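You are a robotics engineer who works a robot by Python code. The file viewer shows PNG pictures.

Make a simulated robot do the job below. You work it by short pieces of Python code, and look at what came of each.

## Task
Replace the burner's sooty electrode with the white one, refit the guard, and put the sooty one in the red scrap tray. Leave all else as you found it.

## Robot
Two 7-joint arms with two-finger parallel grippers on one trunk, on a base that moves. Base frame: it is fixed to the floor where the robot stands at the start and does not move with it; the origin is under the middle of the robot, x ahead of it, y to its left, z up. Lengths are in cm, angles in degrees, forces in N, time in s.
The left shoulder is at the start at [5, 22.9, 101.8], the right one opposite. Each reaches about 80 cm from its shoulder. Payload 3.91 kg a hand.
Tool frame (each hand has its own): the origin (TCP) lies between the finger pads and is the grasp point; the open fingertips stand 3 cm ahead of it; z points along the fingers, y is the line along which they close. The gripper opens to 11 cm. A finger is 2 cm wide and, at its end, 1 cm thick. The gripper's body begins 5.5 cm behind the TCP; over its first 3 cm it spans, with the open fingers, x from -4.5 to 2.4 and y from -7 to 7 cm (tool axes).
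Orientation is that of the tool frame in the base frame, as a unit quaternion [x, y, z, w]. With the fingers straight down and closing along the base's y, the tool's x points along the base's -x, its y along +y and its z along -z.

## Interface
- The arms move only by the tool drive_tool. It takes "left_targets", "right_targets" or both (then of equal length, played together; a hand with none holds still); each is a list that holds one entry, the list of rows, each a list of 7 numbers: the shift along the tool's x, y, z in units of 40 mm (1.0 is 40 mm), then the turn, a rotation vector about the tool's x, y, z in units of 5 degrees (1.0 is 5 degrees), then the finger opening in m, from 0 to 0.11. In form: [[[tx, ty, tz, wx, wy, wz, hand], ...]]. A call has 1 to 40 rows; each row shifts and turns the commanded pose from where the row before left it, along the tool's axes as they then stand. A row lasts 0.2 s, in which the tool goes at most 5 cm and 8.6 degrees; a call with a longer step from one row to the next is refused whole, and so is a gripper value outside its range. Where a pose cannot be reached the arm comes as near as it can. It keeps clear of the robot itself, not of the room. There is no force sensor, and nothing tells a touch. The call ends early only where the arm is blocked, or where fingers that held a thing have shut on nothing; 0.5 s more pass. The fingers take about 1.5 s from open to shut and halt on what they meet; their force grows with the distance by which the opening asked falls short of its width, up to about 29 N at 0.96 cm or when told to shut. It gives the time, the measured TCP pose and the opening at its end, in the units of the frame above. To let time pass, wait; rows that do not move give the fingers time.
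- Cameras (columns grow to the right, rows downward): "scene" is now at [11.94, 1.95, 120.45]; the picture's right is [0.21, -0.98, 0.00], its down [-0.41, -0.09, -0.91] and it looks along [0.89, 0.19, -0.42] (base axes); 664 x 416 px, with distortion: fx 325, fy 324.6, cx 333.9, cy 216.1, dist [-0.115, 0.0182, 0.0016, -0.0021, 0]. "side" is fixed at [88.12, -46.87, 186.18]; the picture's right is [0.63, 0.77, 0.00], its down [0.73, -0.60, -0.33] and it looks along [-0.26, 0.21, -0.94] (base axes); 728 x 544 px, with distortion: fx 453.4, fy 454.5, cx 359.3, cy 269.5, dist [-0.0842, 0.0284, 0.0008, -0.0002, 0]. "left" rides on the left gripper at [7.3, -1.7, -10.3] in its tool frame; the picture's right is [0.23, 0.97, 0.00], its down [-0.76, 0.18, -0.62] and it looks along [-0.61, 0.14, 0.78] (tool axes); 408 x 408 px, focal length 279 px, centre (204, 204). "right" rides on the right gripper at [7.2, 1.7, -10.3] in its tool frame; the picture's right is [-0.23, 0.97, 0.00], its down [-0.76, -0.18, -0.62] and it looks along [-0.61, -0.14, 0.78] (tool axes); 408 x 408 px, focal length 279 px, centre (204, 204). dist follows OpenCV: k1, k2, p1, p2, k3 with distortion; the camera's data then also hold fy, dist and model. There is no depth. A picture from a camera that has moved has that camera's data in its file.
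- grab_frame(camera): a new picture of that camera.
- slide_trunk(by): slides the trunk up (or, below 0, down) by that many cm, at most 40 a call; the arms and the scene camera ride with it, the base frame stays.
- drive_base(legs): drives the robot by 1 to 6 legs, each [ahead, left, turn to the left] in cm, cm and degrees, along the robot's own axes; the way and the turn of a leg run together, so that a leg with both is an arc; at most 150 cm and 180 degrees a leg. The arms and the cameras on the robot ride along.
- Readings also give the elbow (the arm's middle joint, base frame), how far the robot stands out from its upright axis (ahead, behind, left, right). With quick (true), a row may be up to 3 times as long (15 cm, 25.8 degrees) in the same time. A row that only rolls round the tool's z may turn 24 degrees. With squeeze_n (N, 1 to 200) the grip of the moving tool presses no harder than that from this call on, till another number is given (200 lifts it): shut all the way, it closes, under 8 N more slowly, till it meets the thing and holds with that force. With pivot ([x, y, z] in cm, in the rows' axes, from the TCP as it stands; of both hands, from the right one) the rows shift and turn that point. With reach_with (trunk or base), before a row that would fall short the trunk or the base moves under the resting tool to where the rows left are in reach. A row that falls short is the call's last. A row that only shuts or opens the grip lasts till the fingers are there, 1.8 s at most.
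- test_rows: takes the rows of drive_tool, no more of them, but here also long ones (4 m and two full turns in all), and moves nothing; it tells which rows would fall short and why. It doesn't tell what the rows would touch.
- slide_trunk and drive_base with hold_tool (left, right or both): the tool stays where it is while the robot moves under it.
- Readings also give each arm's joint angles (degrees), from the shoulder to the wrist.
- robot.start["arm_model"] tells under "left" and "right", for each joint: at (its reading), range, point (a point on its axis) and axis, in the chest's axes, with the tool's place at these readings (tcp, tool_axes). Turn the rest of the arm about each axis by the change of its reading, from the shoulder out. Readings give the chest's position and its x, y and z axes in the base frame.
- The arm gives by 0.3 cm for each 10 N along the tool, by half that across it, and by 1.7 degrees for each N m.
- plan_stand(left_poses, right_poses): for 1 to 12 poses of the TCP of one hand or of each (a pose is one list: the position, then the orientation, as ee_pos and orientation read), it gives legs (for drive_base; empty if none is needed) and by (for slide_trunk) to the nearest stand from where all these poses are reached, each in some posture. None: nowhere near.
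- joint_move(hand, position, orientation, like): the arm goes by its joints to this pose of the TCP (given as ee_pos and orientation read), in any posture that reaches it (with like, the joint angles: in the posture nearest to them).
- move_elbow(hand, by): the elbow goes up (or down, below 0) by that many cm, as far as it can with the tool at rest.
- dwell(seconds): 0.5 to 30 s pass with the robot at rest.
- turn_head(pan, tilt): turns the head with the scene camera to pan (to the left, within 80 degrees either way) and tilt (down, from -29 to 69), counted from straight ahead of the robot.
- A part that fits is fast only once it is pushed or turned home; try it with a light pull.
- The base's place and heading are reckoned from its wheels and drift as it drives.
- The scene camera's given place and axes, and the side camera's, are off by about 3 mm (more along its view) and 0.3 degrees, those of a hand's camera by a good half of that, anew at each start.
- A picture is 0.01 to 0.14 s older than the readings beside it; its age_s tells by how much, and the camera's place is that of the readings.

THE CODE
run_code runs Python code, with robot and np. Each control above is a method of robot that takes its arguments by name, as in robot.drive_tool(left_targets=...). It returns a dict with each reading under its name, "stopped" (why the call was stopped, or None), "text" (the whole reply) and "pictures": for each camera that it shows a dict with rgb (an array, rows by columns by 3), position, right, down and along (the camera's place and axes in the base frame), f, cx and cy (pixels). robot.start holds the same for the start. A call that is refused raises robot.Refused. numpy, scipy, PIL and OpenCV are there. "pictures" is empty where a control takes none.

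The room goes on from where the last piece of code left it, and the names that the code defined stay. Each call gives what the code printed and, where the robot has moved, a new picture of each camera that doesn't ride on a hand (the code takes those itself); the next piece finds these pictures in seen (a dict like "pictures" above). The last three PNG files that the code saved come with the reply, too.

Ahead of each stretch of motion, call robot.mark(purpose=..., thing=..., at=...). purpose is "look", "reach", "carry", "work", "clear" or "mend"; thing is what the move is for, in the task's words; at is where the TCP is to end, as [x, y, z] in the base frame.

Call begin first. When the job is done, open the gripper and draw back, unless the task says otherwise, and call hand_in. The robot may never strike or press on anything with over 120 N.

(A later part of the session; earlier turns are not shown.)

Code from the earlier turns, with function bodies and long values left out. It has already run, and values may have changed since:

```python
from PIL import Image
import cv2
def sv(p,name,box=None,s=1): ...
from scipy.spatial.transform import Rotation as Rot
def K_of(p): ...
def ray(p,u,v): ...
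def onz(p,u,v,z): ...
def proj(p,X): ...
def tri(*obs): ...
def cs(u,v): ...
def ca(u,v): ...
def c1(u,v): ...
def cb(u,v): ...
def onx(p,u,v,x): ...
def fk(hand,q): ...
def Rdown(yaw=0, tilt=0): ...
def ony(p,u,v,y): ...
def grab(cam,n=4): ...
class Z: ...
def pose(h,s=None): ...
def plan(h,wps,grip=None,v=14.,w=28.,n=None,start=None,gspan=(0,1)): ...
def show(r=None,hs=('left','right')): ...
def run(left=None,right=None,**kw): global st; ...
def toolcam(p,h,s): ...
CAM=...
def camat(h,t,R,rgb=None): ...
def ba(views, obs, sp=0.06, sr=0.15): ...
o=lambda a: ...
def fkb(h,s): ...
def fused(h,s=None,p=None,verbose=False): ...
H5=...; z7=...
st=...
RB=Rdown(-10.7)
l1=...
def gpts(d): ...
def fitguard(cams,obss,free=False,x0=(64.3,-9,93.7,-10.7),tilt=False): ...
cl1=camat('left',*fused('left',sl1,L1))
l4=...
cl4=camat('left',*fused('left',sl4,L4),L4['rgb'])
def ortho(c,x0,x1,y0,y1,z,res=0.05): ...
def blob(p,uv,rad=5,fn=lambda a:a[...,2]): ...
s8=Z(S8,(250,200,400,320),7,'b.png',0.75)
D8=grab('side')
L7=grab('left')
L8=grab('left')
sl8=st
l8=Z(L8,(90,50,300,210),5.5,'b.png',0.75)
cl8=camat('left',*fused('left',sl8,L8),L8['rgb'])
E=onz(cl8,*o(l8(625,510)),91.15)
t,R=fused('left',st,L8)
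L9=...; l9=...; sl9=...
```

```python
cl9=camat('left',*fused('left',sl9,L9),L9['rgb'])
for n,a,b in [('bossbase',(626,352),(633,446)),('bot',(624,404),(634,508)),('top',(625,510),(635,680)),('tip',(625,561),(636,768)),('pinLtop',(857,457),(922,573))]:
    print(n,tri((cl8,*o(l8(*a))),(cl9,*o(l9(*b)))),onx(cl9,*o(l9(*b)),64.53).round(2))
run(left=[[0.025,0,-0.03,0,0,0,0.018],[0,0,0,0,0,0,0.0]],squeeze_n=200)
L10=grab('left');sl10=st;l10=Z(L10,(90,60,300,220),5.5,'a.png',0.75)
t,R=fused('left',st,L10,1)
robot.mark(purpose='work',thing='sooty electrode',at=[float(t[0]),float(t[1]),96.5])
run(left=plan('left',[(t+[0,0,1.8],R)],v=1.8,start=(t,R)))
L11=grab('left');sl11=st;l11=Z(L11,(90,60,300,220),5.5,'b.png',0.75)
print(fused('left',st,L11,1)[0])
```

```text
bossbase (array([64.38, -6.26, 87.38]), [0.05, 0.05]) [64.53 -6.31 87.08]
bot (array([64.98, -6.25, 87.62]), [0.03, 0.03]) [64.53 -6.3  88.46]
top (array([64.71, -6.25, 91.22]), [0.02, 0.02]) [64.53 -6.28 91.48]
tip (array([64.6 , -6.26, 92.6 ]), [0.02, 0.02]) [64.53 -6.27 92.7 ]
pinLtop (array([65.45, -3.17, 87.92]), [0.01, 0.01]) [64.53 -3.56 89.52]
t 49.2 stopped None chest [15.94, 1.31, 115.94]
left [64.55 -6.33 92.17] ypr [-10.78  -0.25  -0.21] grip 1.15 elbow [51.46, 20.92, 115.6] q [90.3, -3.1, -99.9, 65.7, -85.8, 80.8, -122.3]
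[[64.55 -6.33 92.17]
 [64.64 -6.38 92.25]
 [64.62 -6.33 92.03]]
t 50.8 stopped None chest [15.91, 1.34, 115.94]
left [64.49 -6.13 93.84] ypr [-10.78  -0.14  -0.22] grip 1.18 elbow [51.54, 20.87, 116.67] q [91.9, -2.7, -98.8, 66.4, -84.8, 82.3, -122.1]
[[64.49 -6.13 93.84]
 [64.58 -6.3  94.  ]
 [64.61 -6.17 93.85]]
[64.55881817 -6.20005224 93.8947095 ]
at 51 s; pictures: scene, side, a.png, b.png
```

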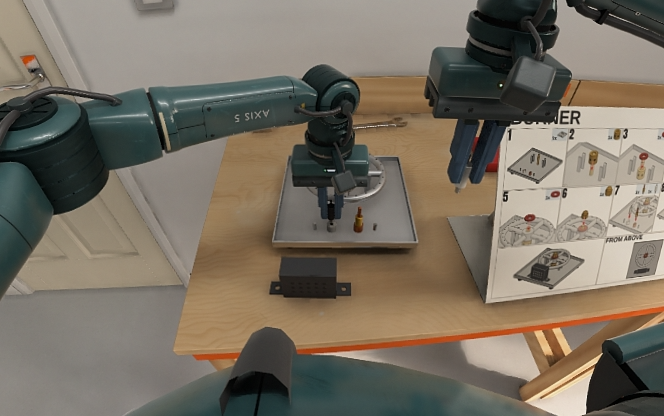

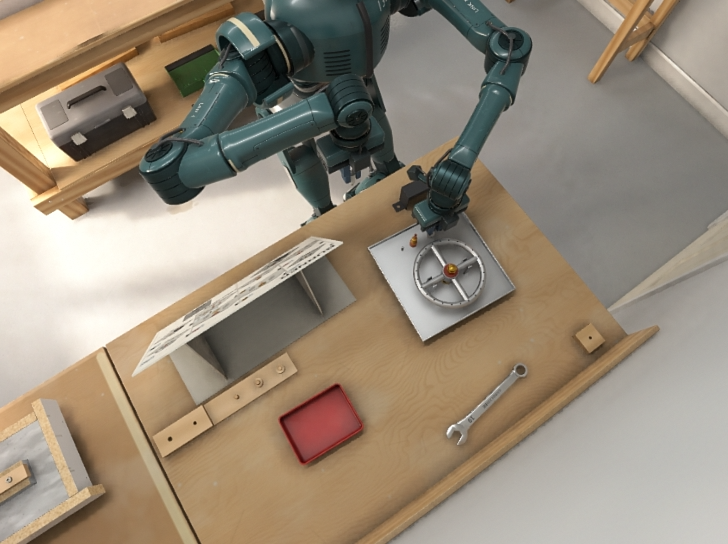

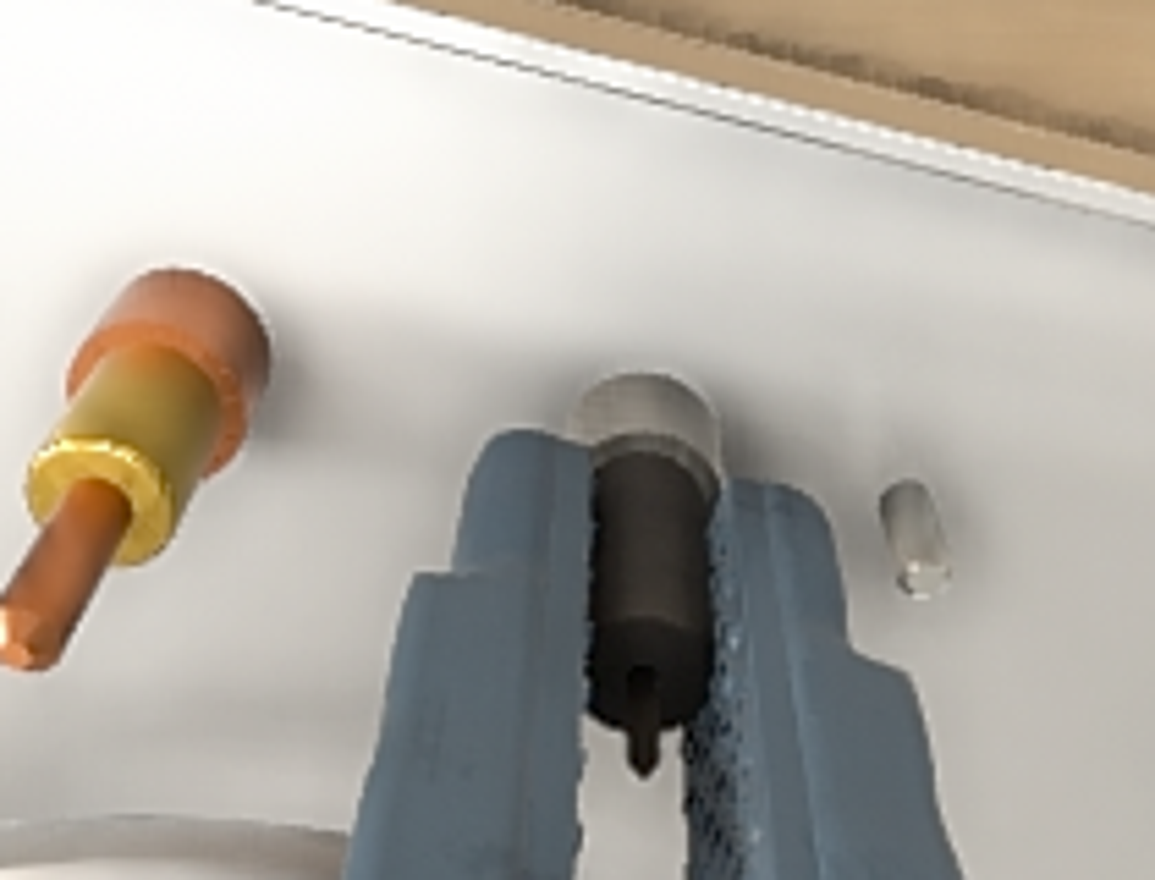

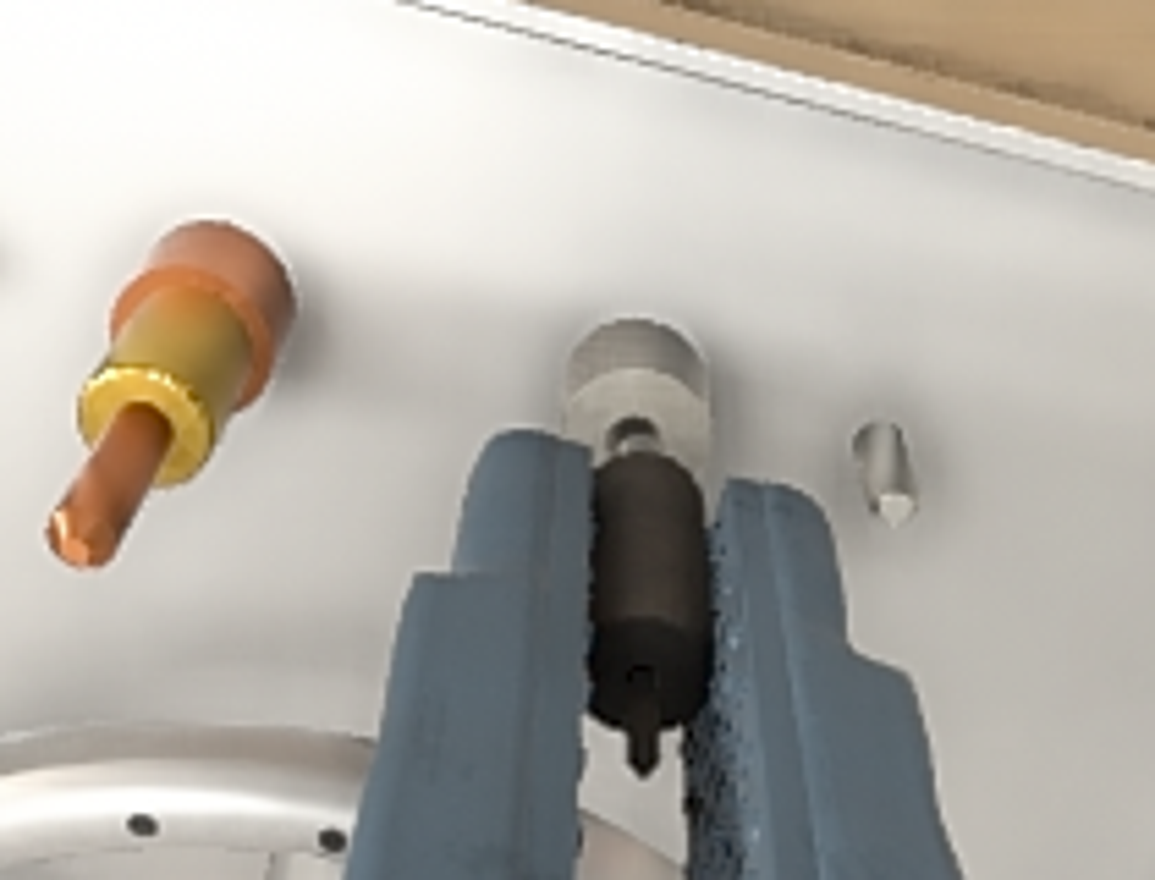

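```python
SOCK=np.array([64.54,-6.27,88.47])
RLw=Rot.from_euler('z',-10.7,degrees=True)*Rot.from_euler('x',-35,degrees=True)*Rdown(0)
PLw=np.array([67,10.5,95.5])
c=camat('left',PLw,RLw);print(proj(c,[SOCK,SOCK+[0,0,3],[65.1,-3.3,88.7]]),c['position'])
rl=plan('left',[((64.6,-5.6,97),RB),((65.5,2,98),Rot.from_euler('z',-10.7,degrees=True)*Rot.from_euler('x',-16,degrees=True)*Rdown(0)),(PLw,RLw)],v=11,start=fused('left',st,L11))
rr=plan('right',[((61,-10.5,101.5),RB),((SOCK[0]-0.08,SOCK[1],96.3),RB)],v=12,start=fused('right',st))
rr=[[0,0,0,0,0,0,0.0]]*3+rr
rl=rl+[[0,0,0,0,0,0,0.0]]*(len(rr)-len(rl))
print(len(rl),len(rr))
tr=robot.test_rows(left_targets=[rl],right_targets=[rr])['text'];print(tr)
if 'short' not in tr and 'every row' in tr:
    robot.mark(purpose='carry',thing='white electrode',at=[64.46,-6.27,92.4])
    run(left=rl,right=rr)
    H6=grab('right');L12=grab('left');S9=grab('scene');sh6=st
    h6=Z(H6,(100,60,270,190),7,'a.png')
    u,v=proj(camat('left',*fused('left',st,L12)),SOCK)[0].astype(int)
    LB=(u-45,v-35,u+45,v+45)
    l12=Z(L12,LB,12,'b.png')
    s9=Z(S9,(305,190,385,245),14,'c.png',0.75)
    print(fused('right',st,H6,1)[0])
```

```text
[[ 90.77149133  70.52328221]
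 [ 57.80006947  72.97411744]
 [113.05859123  83.50568404]] [ 60.6817511   16.16395728 104.87631691]
16 16
every row is in reach
t 54.5 stopped None chest [15.92, 1.34, 115.95]
left [66.95 10.48 95.61] ypr [-10.79  -0.12 -34.71] grip 1.18 elbow [46.62, 41.62, 111.69] q [80.4, 36.6, -83.7, 82.6, -68.1, 70.6, -150.4]
right [64.38 -6.27 96.31] ypr [-10.55   0.12   0.1 ] grip 1.14 elbow [49.7, -32.29, 117.83] q [94.8, 24.3, -97.5, 89.5, -85.5, 84.4, -104.7]
[[64.38 -6.27 96.31]
 [64.48 -6.34 96.42]
 [64.29 -6.18 96.32]]
[64.3807641 -6.2609522 96.3511376]
at 54 s; pictures: scene, side, a.png, b.png, c.png
```

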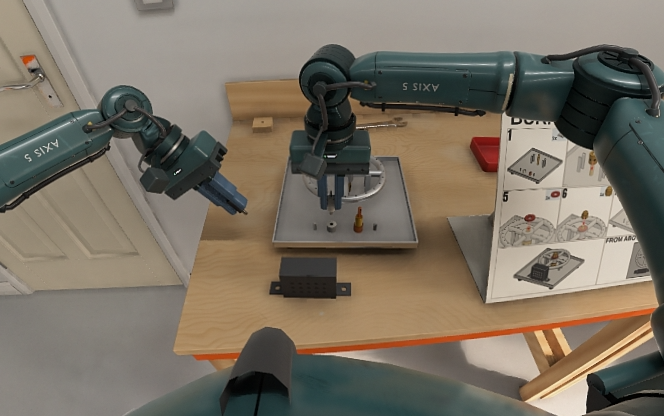

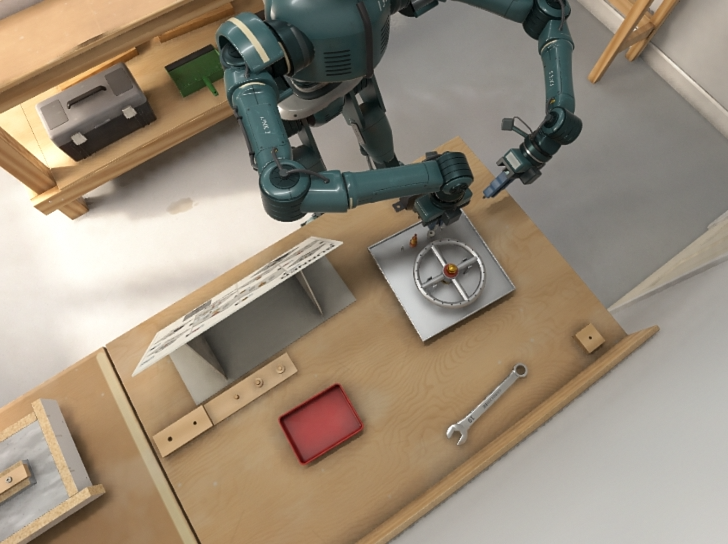

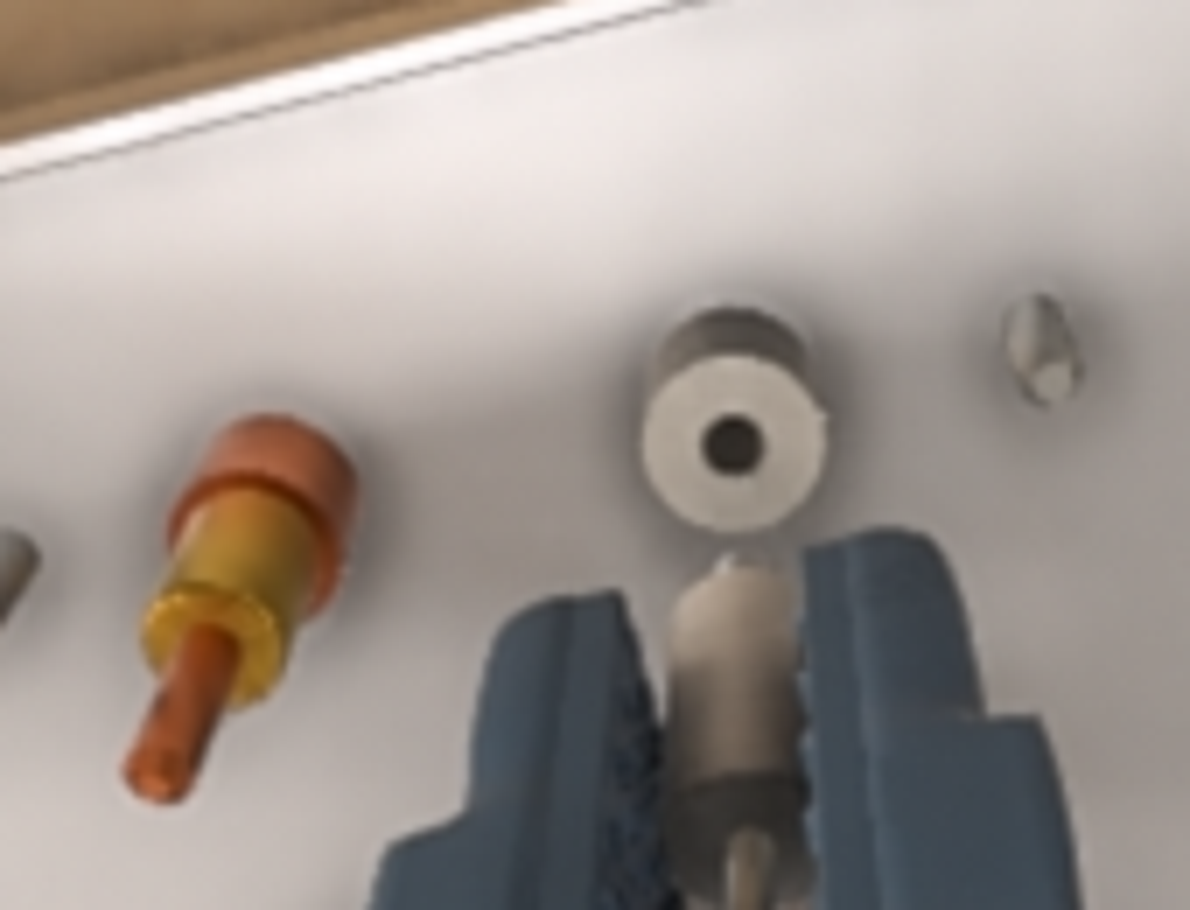

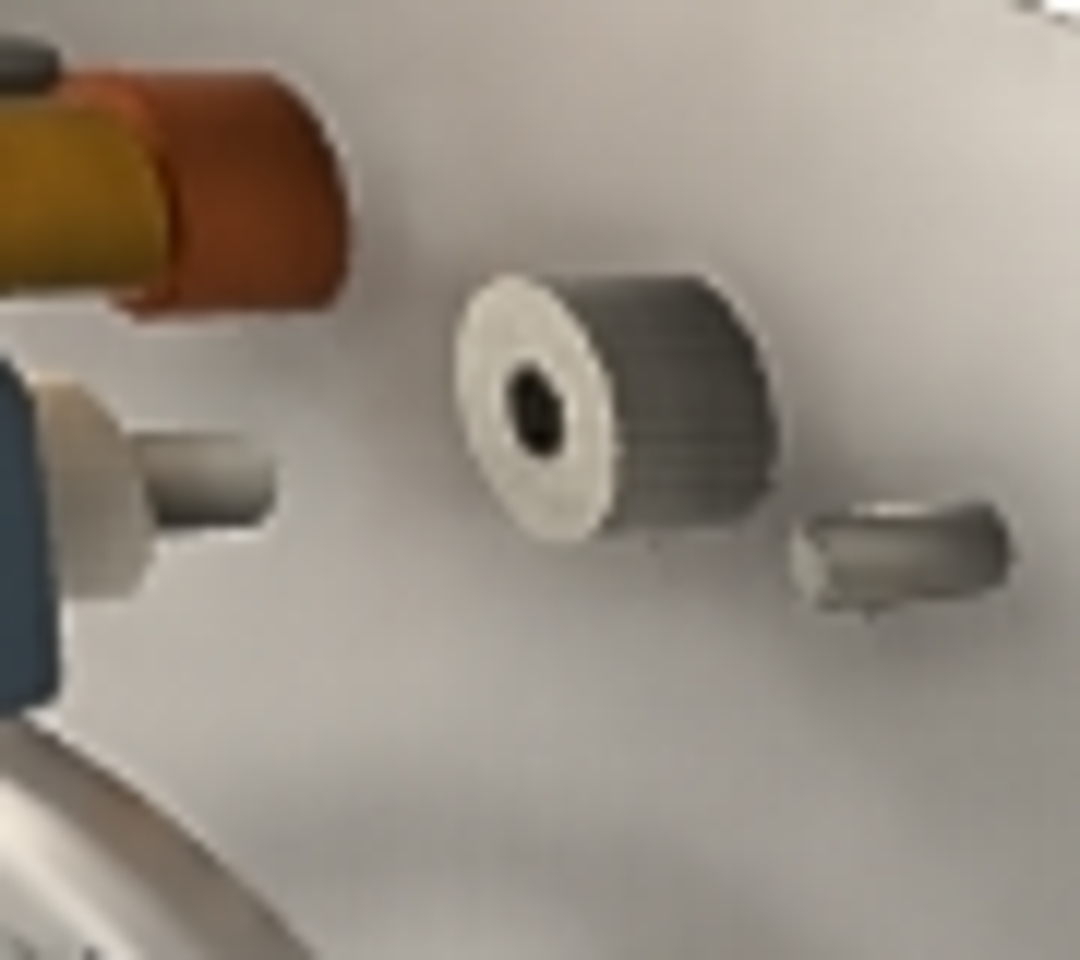

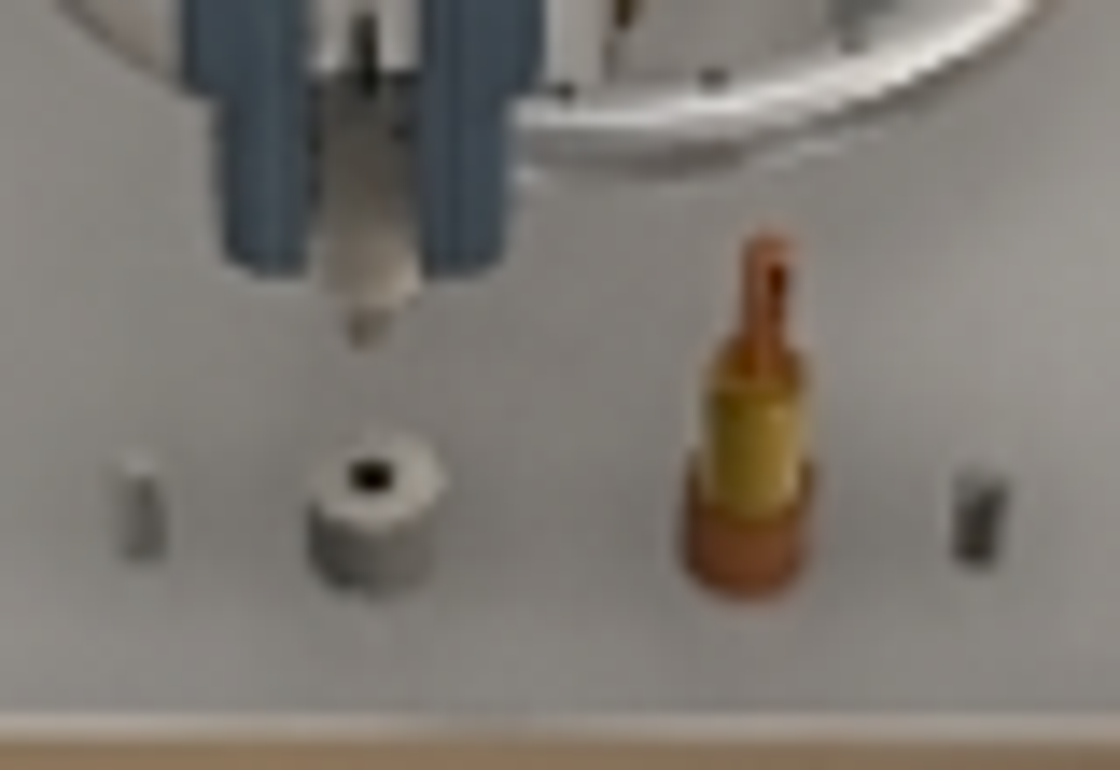

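```python
from scipy.ndimage import map_coordinates
def gray(p): return p['rgb'].astype(float).mean(2)
def darkblob(p,uv,rad=6):
    g=gray(p);ys,xs=np.mgrid[-rad:rad:0.125,-rad:rad:0.125]
    a=map_coordinates(g,[ys+uv[1],xs+uv[0]],order=3);m=np.hypot(xs,ys)<rad
    thr=(np.percentile(a[m],3)+np.percentile(a[m],85))/2;k=(a<thr)&m
    return np.array([uv[0]+xs[k].mean(),uv[1]+ys[k].mean()]),2*np.sqrt(k.sum()/64/np.pi)
tR,RR=fused('right',sh6,H6);cr=camat('right',tR,RR,H6['rgb']);cL=camat('left',*fused('left',sh6,L12),L12['rgb'])
hr,d=darkblob(H6,o(h6(733,445)),7);hl,d2=darkblob(L12,o(l12(536,410)),5);print(hr,d,hl,d2)
h5,d5=darkblob(H5,o(z7(730,230)),8);print('holder hole',h5,d5)
def tri3(*obs):
    A=np.zeros((3,3));b=np.zeros(3)
    for p,u,v in obs:
        o_,r=ray(p,u,v);M=np.eye(3)-np.outer(r,r);A+=M;b+=M@o_
    return np.linalg.solve(A,b)
print('hole',tri((cr,*hr),(cL,*hl)),'pin',tri((cr,*o(h6(1051,383))),(cL,*o(l12(812,568)))))
Hc=tri3((cr,*hr),(cL,*hl))
print('hole dia',d*((Hc-cr['position'])@cr['along'])/278.6)
# electrode in the right tool frame
q=CAM['right']
for n,uv,z in [('tip',(752,735),-0.2),('top',(748,634),0.98),('bot',(746,427),3.98),('holder hole',None,8.0)]:
    print(n,onz(q,*(o(z7(*uv)) if uv else h5),z).round(3))
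print('hole in tool',RR.inv().apply(Hc-tR).round(3))
for z in (4,5): 
    X=tR+RR.apply([-0.05,0.04,z]);print(z,(proj(cL,X)[0]-LB[:2]+.5)*12-.5)
print('hole',(proj(cL,Hc)[0]-LB[:2]+.5)*12-.5,[(proj(cL,Hc+[0,0,z])[0]-LB[:2]+.5)*12-.5 for z in (-1.4,2.8,3.8)])
```

```text
[204.28027528 123.24043549] 8.764254355604132 [89.16340668 68.92509678] 5.705014098343018
holder hole [203.67938215 122.47060156] 10.01734453931979
hole (array([64.4 , -6.32, 88.56]), [0.01, 0.01]) pin (array([64.97, -3.32, 88.76]), [0.01, 0.01])
hole dia 0.5905483400301166
tip [-0.101  0.039 -0.2  ]
top [-0.104  0.019  0.98 ]
bot [-0.093  0.024  3.98 ]
holder hole [-0.049 -0.115  8.   ]
hole in tool [-0.039 -0.067  7.787]
4 [ 30.38838375 455.7449369 ]
5 [179.1939806  444.65284536]
hole [535.83226425 410.57842357] [array([697.4069642 , 398.87017424]), array([167.32863182, 437.28144334]), array([ 18.43025967, 448.07112308])]
at 54 s; pictures: none, as the robot has not moved
```

```python
def circ(C,r,R=None,n=48):
    a=np.linspace(0,2*np.pi,n,endpoint=False);Pn=np.c_[r*np.cos(a),r*np.sin(a),0*a]
    return np.array(C)+(Pn if R is None else R.apply(Pn))
def overlay(c,box,k,name,sets,gamma=0.8):
    a=(255*(c['rgb']/255.)**gamma).astype(np.uint8)
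    im=np.array(Image.fromarray(a).crop(box).resize((int((box[2]-box[0])*k),int((box[3]-box[1])*k)),Image.BICUBIC))
    for X_,col in sets:
        for u,v in (proj(c,X_)-np.array(box[:2])+.5)*k-.5: cv2.circle(im,(int(round(u)),int(round(v))),1,col,-1)
    Image.fromarray(im).save(name)
Sh=tri3((cr,*o(z7(746,427))),(cL,*o(l12(88,490))));print('shoulder',Sh,tri((cr,*o(z7(746,427))),(cL,*o(l12(88,490))))[1],RR.inv().apply(Sh-tR))
se=proj(CAM['right'],[-0.09,0.02,5.1])[0]
Se=tri3((cr,*se),(cL,*o(l12(243,479))));print('stem end',Se,tri((cr,*se),(cL,*o(l12(243,479))))[1],RR.inv().apply(Se-tR))
sets=[(circ(Hc,0.87),(0,255,0)),(circ(Hc,0.295),(0,255,0)),(circ(Hc-[0,0,1.4],0.87),(0,255,0)),(circ(Sh,0.6),(255,0,0)),(circ(Sh+[0,0,3],0.6),(255,0,0)),(circ(Sh-[0,0,1.1],0.27),(0,0,255)),(circ(Sh+[0,0,4.2],0.12),(0,0,255))]
overlay(cL,(0,30,135,125),9,'a.png',sets)
overlay(cr,(160,95,260,205),9,'b.png',sets)
sv(L12,'c.png',None,2.4)
```

```text
shoulder [64.67276844 -6.32729061 91.96116005] [0.0, 0.0] [-0.3034588  -0.02151108  4.38964922]
stem end [64.66474418 -6.32226799 90.8744713 ] [0.02, 0.02] [-0.2956991  -0.02048685  5.47635101]
at 54 s; pictures: a.png, b.png, c.png
```

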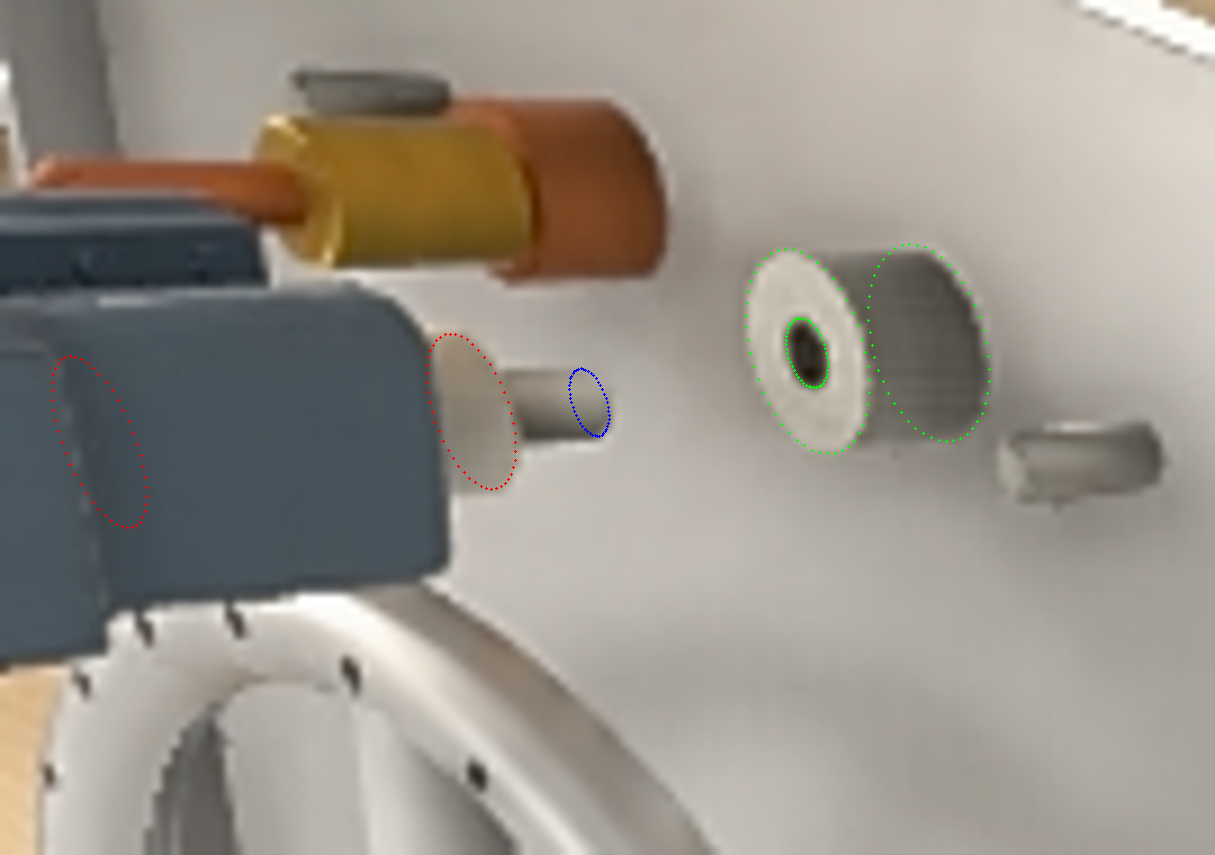

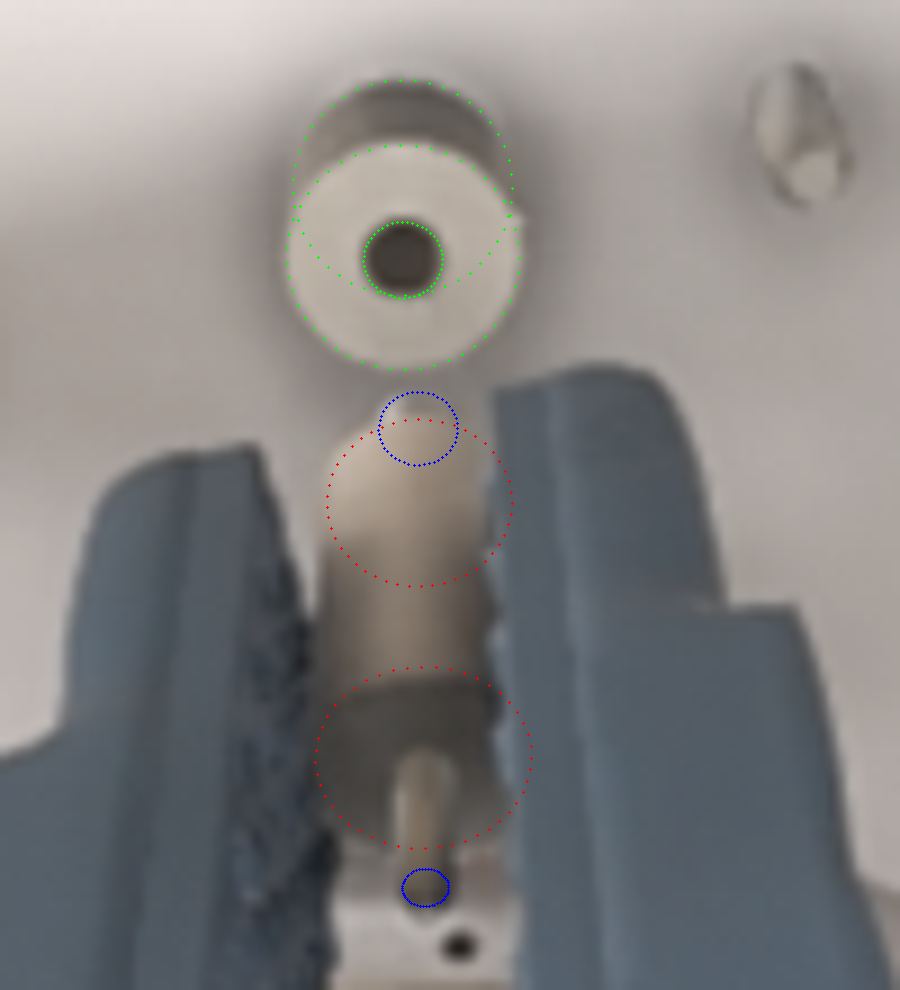

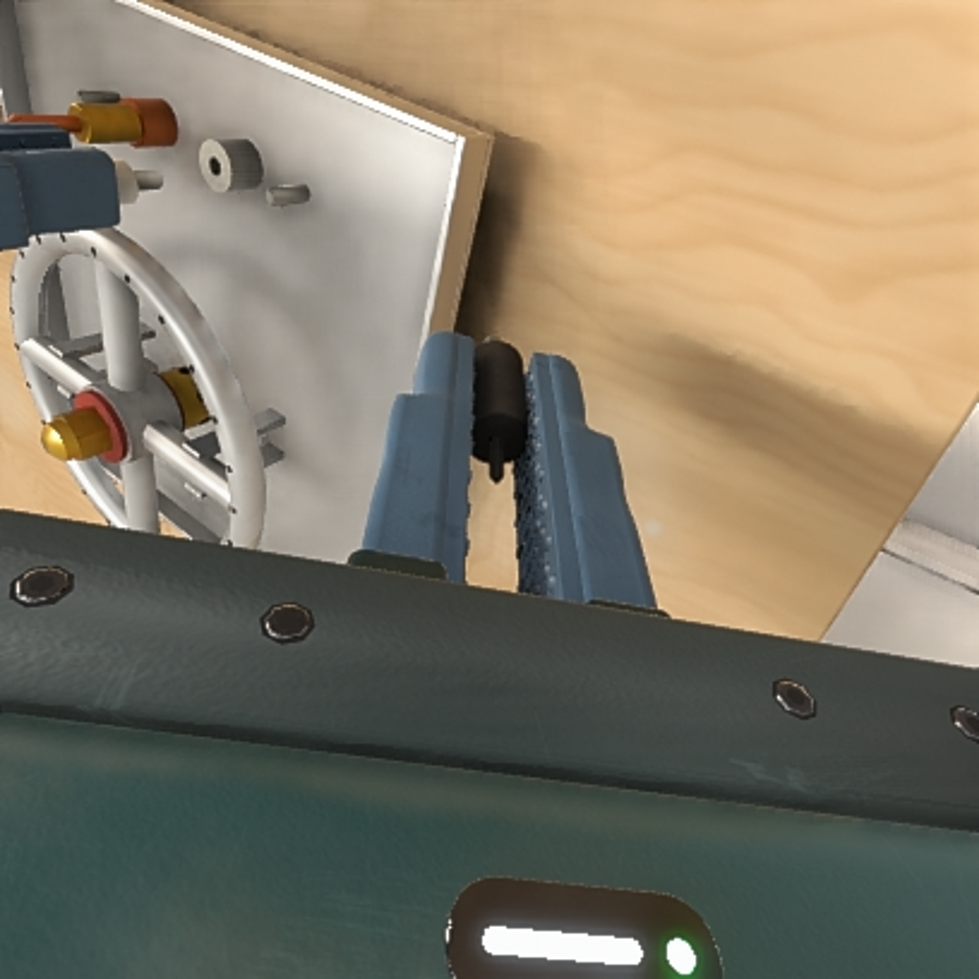

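```python
def rel(h,d,v=3.,grip=None,dR=None,n=None,**kw):
    t,R=pose(h);R2=R if dR is None else dR*R
    return run(**{h:plan(h,[(t+np.array(d),R2)],v=v,grip=grip,n=n)},**kw)
def look_ins():
    global Hn,Ln,cr,cL,tR,RR,hn,ln
    Hn=grab('right');Ln=grab('left')
    tR,RR=fused('right',st,Hn,1);cr=camat('right',tR,RR,Hn['rgb']);cL=dict(cL);cL['rgb']=Ln['rgb']
    hn=Z(Hn,(160,105,260,210),9,'a.png',0.8);ln=Z(Ln,(35,45,125,100),13,'b.png',0.8)
rel('right',[-0.25,0.0,-1.9])
look_ins()
```

```text
t 56.0 stopped None chest [15.92, 1.34, 115.95]
right [64.17 -6.25 94.23] ypr [-10.55   0.12   0.1 ] grip 1.14 elbow [50.03, -32.51, 116.92] q [92.9, 24.3, -98.5, 90.0, -87.3, 82.6, -104.1]
[[64.17 -6.25 94.23]
 [64.2  -6.29 94.4 ]
 [64.23 -6.28 94.31]]
at 56 s; pictures: scene, side, a.png, b.png
```

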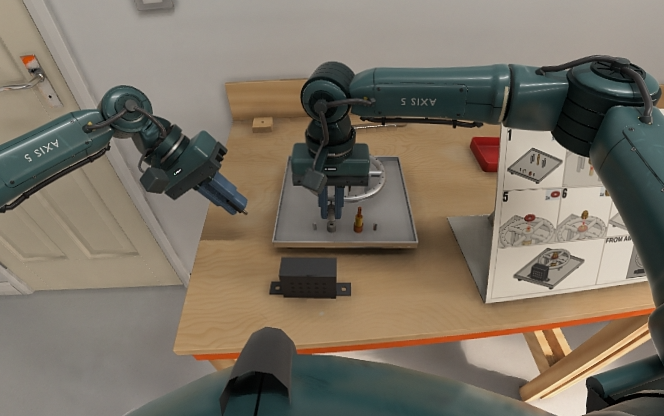

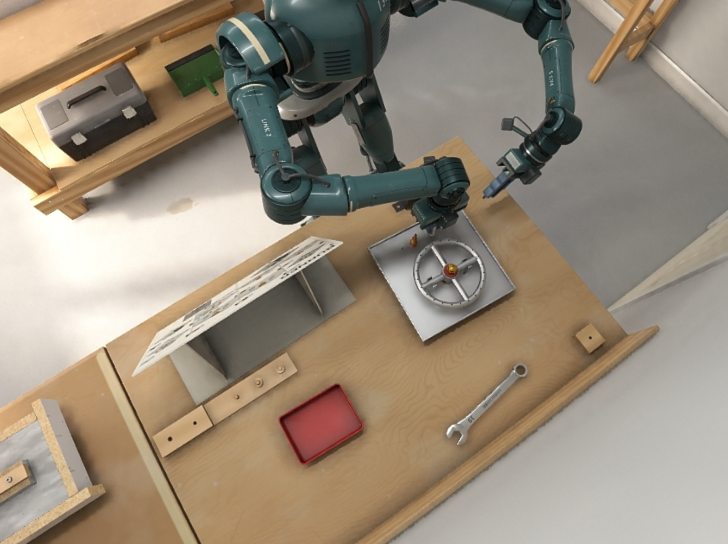

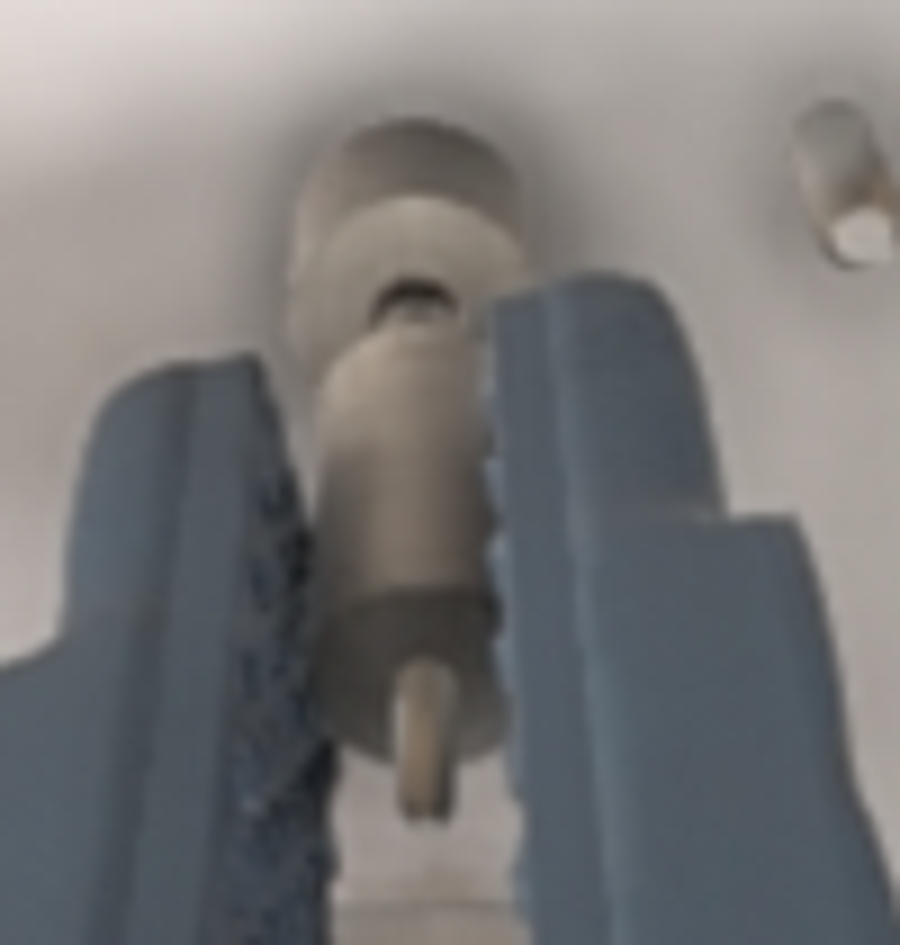

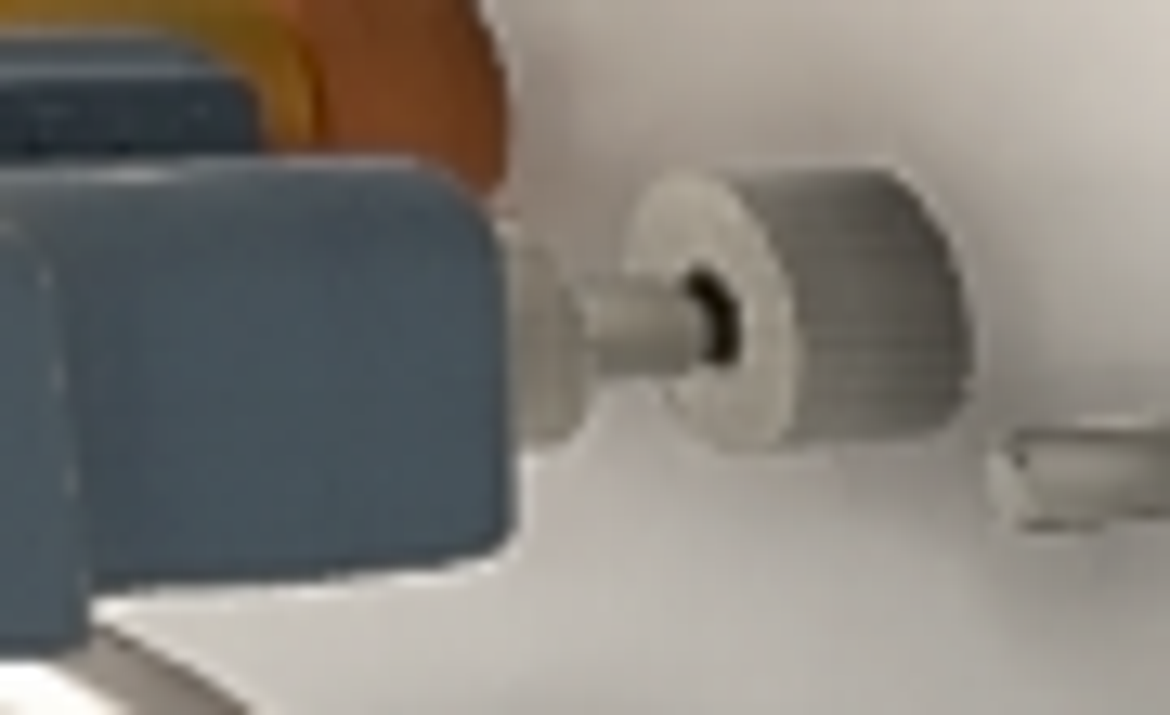

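```python
H7,L13=Hn,Ln
robot.mark(purpose='work',thing='white electrode',at=[64.14,-6.28,92.8])
t,R=pose('right')
def rowb(d,g=0.0,h='right'):
    return [float(x) for x in pose(h)[1].inv().apply(d)/4]+[0,0,0,g]
run(right=[rowb([-0.06,-0.012,-0.03]),rowb([0,0,-0.1]),rowb([0,0,-0.15]),rowb([0,0,-0.2]),rowb([0,0,-0.17])])
look_ins()
```

```text
t 57.4 stopped None chest [15.92, 1.34, 115.95]
right [64.22 -6.31 93.71] ypr [-10.55   0.12   0.1 ] grip 1.14 elbow [49.74, -32.49, 116.58] q [92.3, 24.3, -98.8, 90.0, -87.8, 82.0, -104.0]
[[64.22 -6.31 93.71]
 [64.16 -6.3  93.79]
 [64.03 -6.2  93.75]]
at 57 s; pictures: scene, side, a.png, b.png
```

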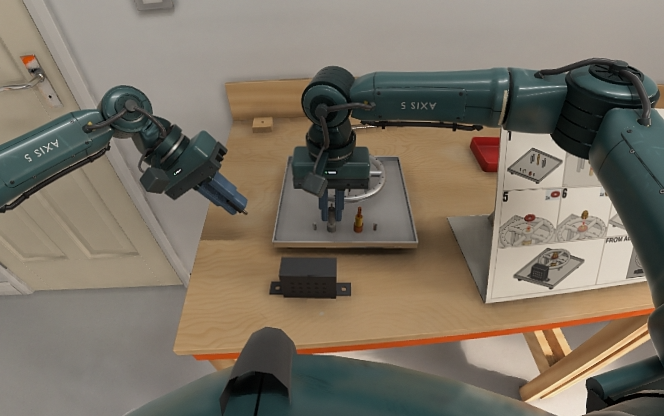

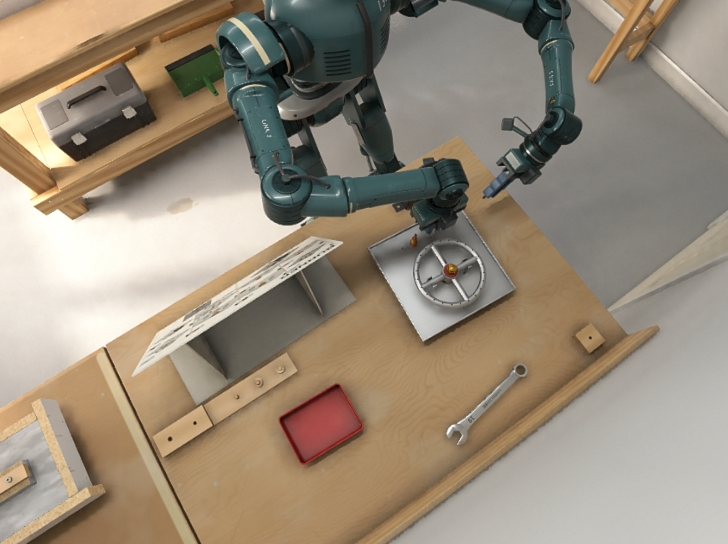

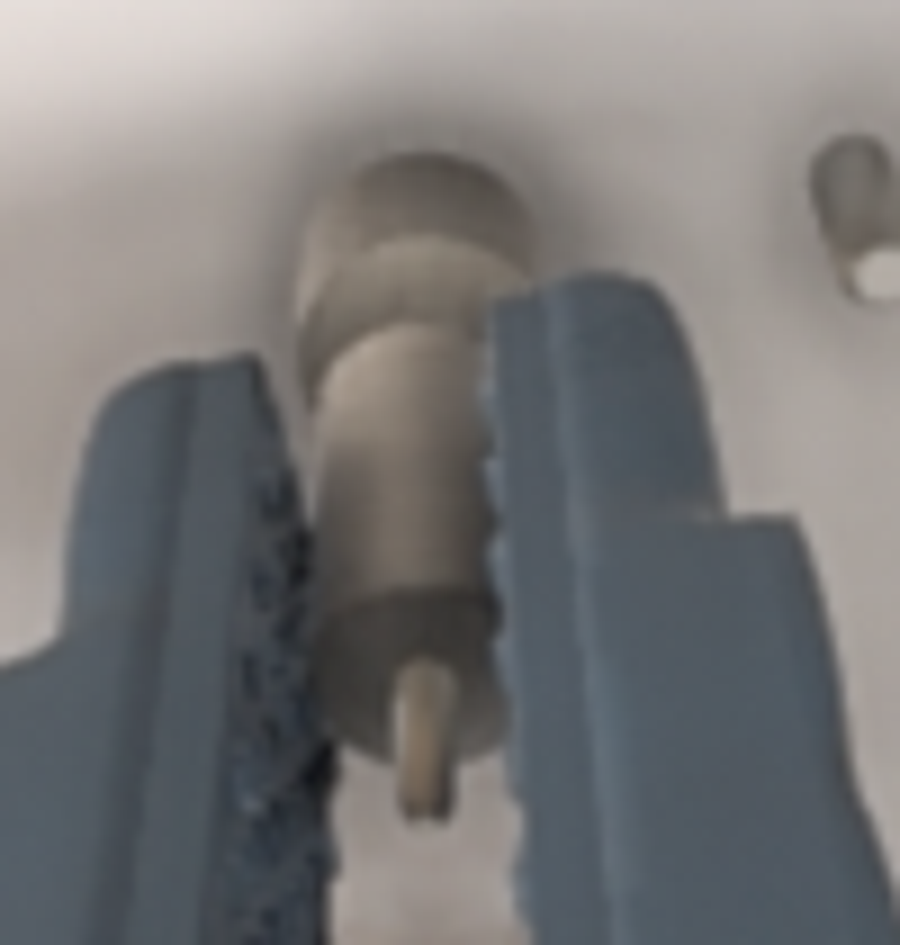

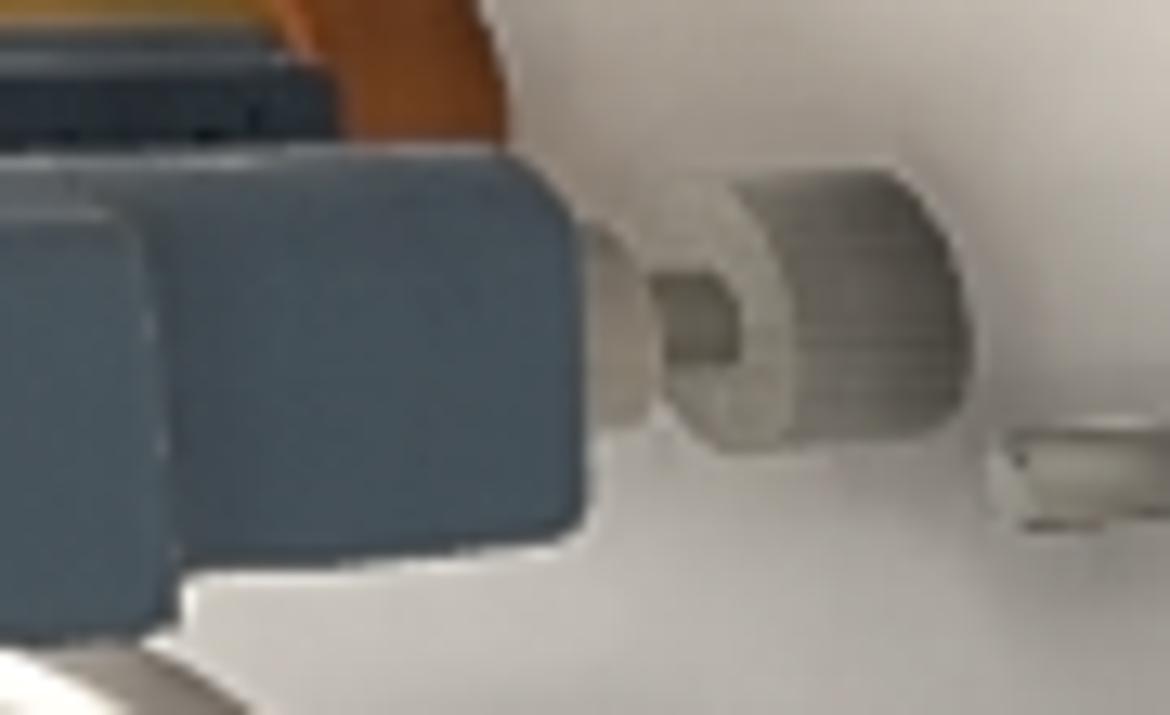

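```python
H8,L14=Hn,Ln
run(right=[rowb([0,0,-d]) for d in (0.2,0.25,0.25,0.2,0.2,0.15,0.0)])
look_ins()
```

```text
t 58.9 stopped None chest [15.83, 1.45, 115.79]
right [64.19 -6.18 93.02] ypr [-10.55   0.12   0.1 ] grip 1.14 elbow [50.1, -32.14, 116.46] q [91.4, 24.0, -99.2, 89.5, -88.5, 81.4, -104.1]
[[64.19 -6.18 93.02]
 [64.14 -6.16 92.78]
 [64.1  -6.26 92.88]]
at 59 s; pictures: scene, side, a.png, b.png
```

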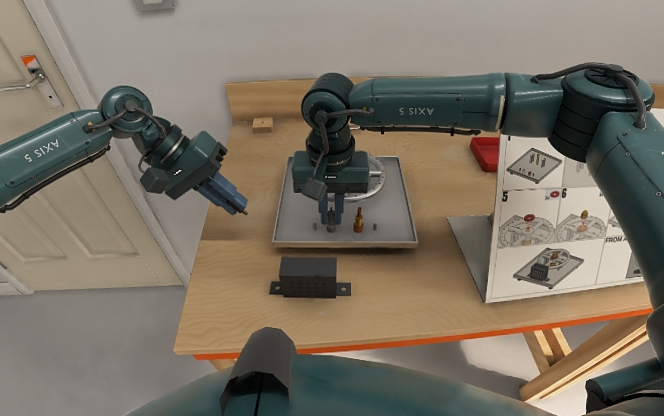

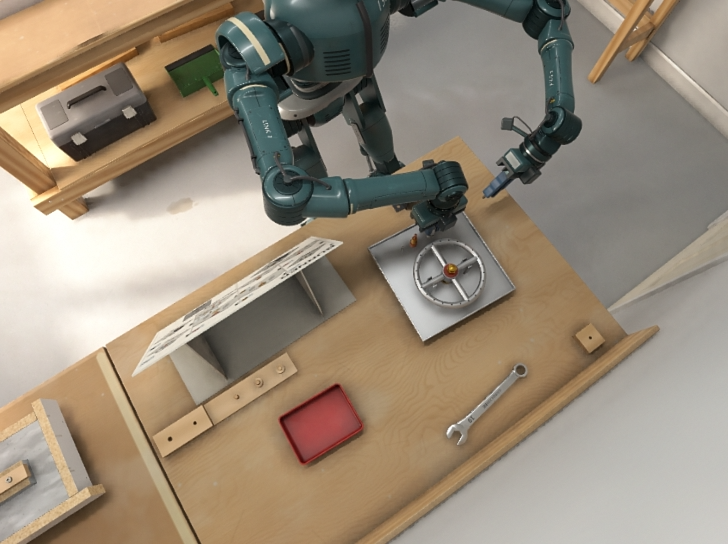

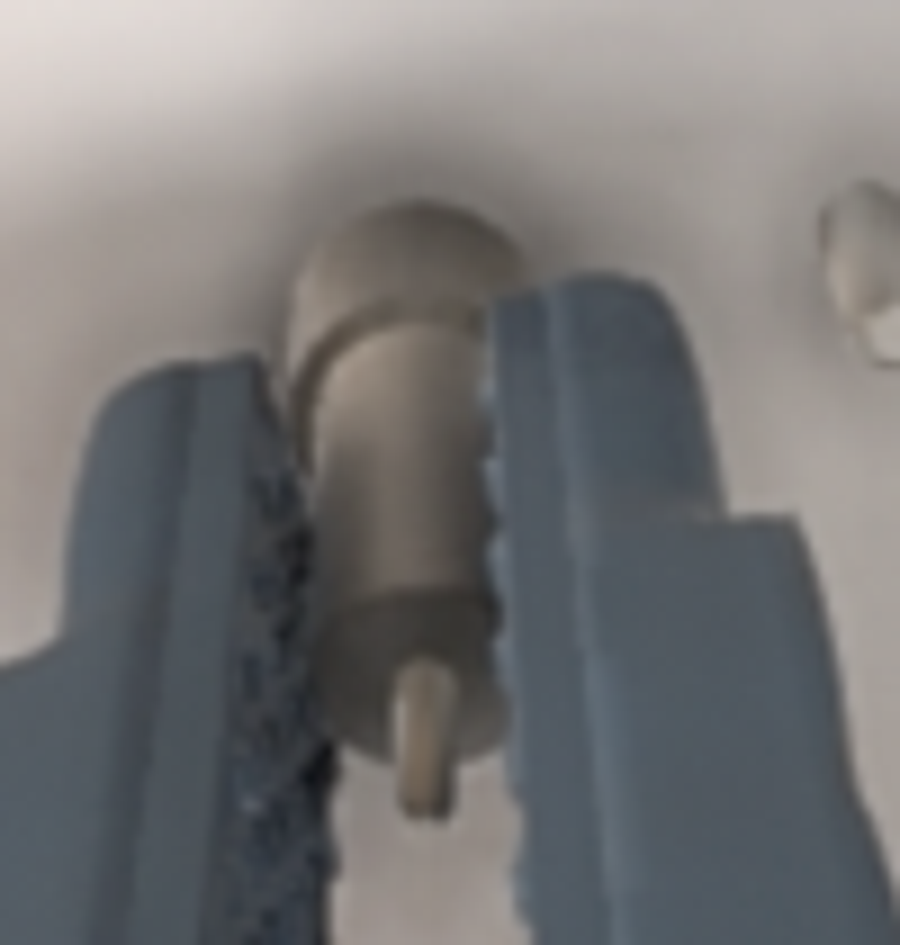

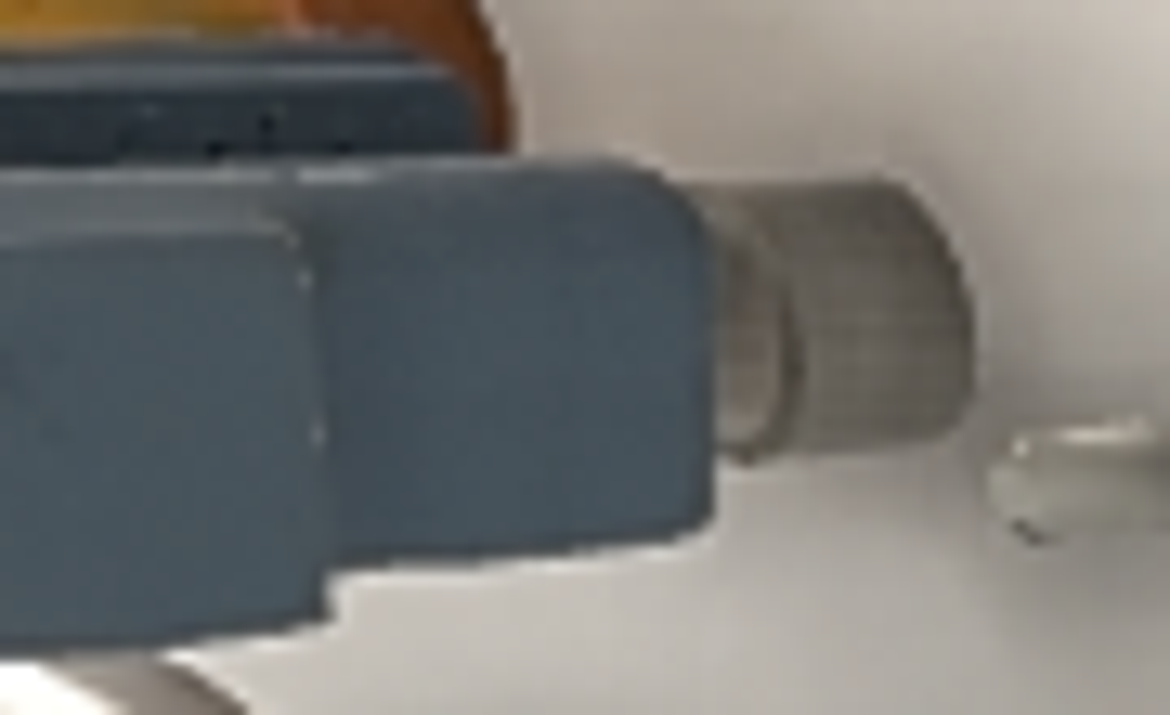

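```python
H9,L15=Hn,Ln
run(right=[rowb([0,0,0.15]),rowb([0,0,0.15])])
Lm=grab('left');Hm=grab('right');print(fused('right',st,Hm)[0])
run(right=[rowb([0,0,0]),rowb([0,0,0]),rowb([0,0,0.1]),rowb([0,0,0.2]),rowb([0,0,0.2])],squeeze_n=1.5)
look_ins()
sv(np.concatenate([p['rgb'][50:95,35:125] for p in (L15,Lm,Ln)],0),'c.png',None,8)
```

```text
t 59.7 stopped None chest [15.85, 1.41, 115.81]
right [64.19 -6.18 93.02] ypr [-10.55   0.12   0.1 ] grip 1.14 elbow [49.99, -32.41, 116.2] q [91.5, 24.1, -99.2, 89.8, -88.6, 81.4, -103.9]
[64.12333854 -6.21560828 92.91093737]
t 61.1 stopped None chest [15.87, 1.42, 115.82]
right [64.18 -6.35 93.09] ypr [-10.78   0.34  -0.03] grip 1.26 elbow [50.16, -32.42, 116.55] q [91.7, 24.1, -99.0, 89.7, -88.2, 81.8, -103.9]
[[64.18 -6.35 93.09]
 [64.09 -6.22 93.09]
 [64.08 -6.2  93.05]]
at 61 s; pictures: scene, side, a.png, b.png, c.png
```

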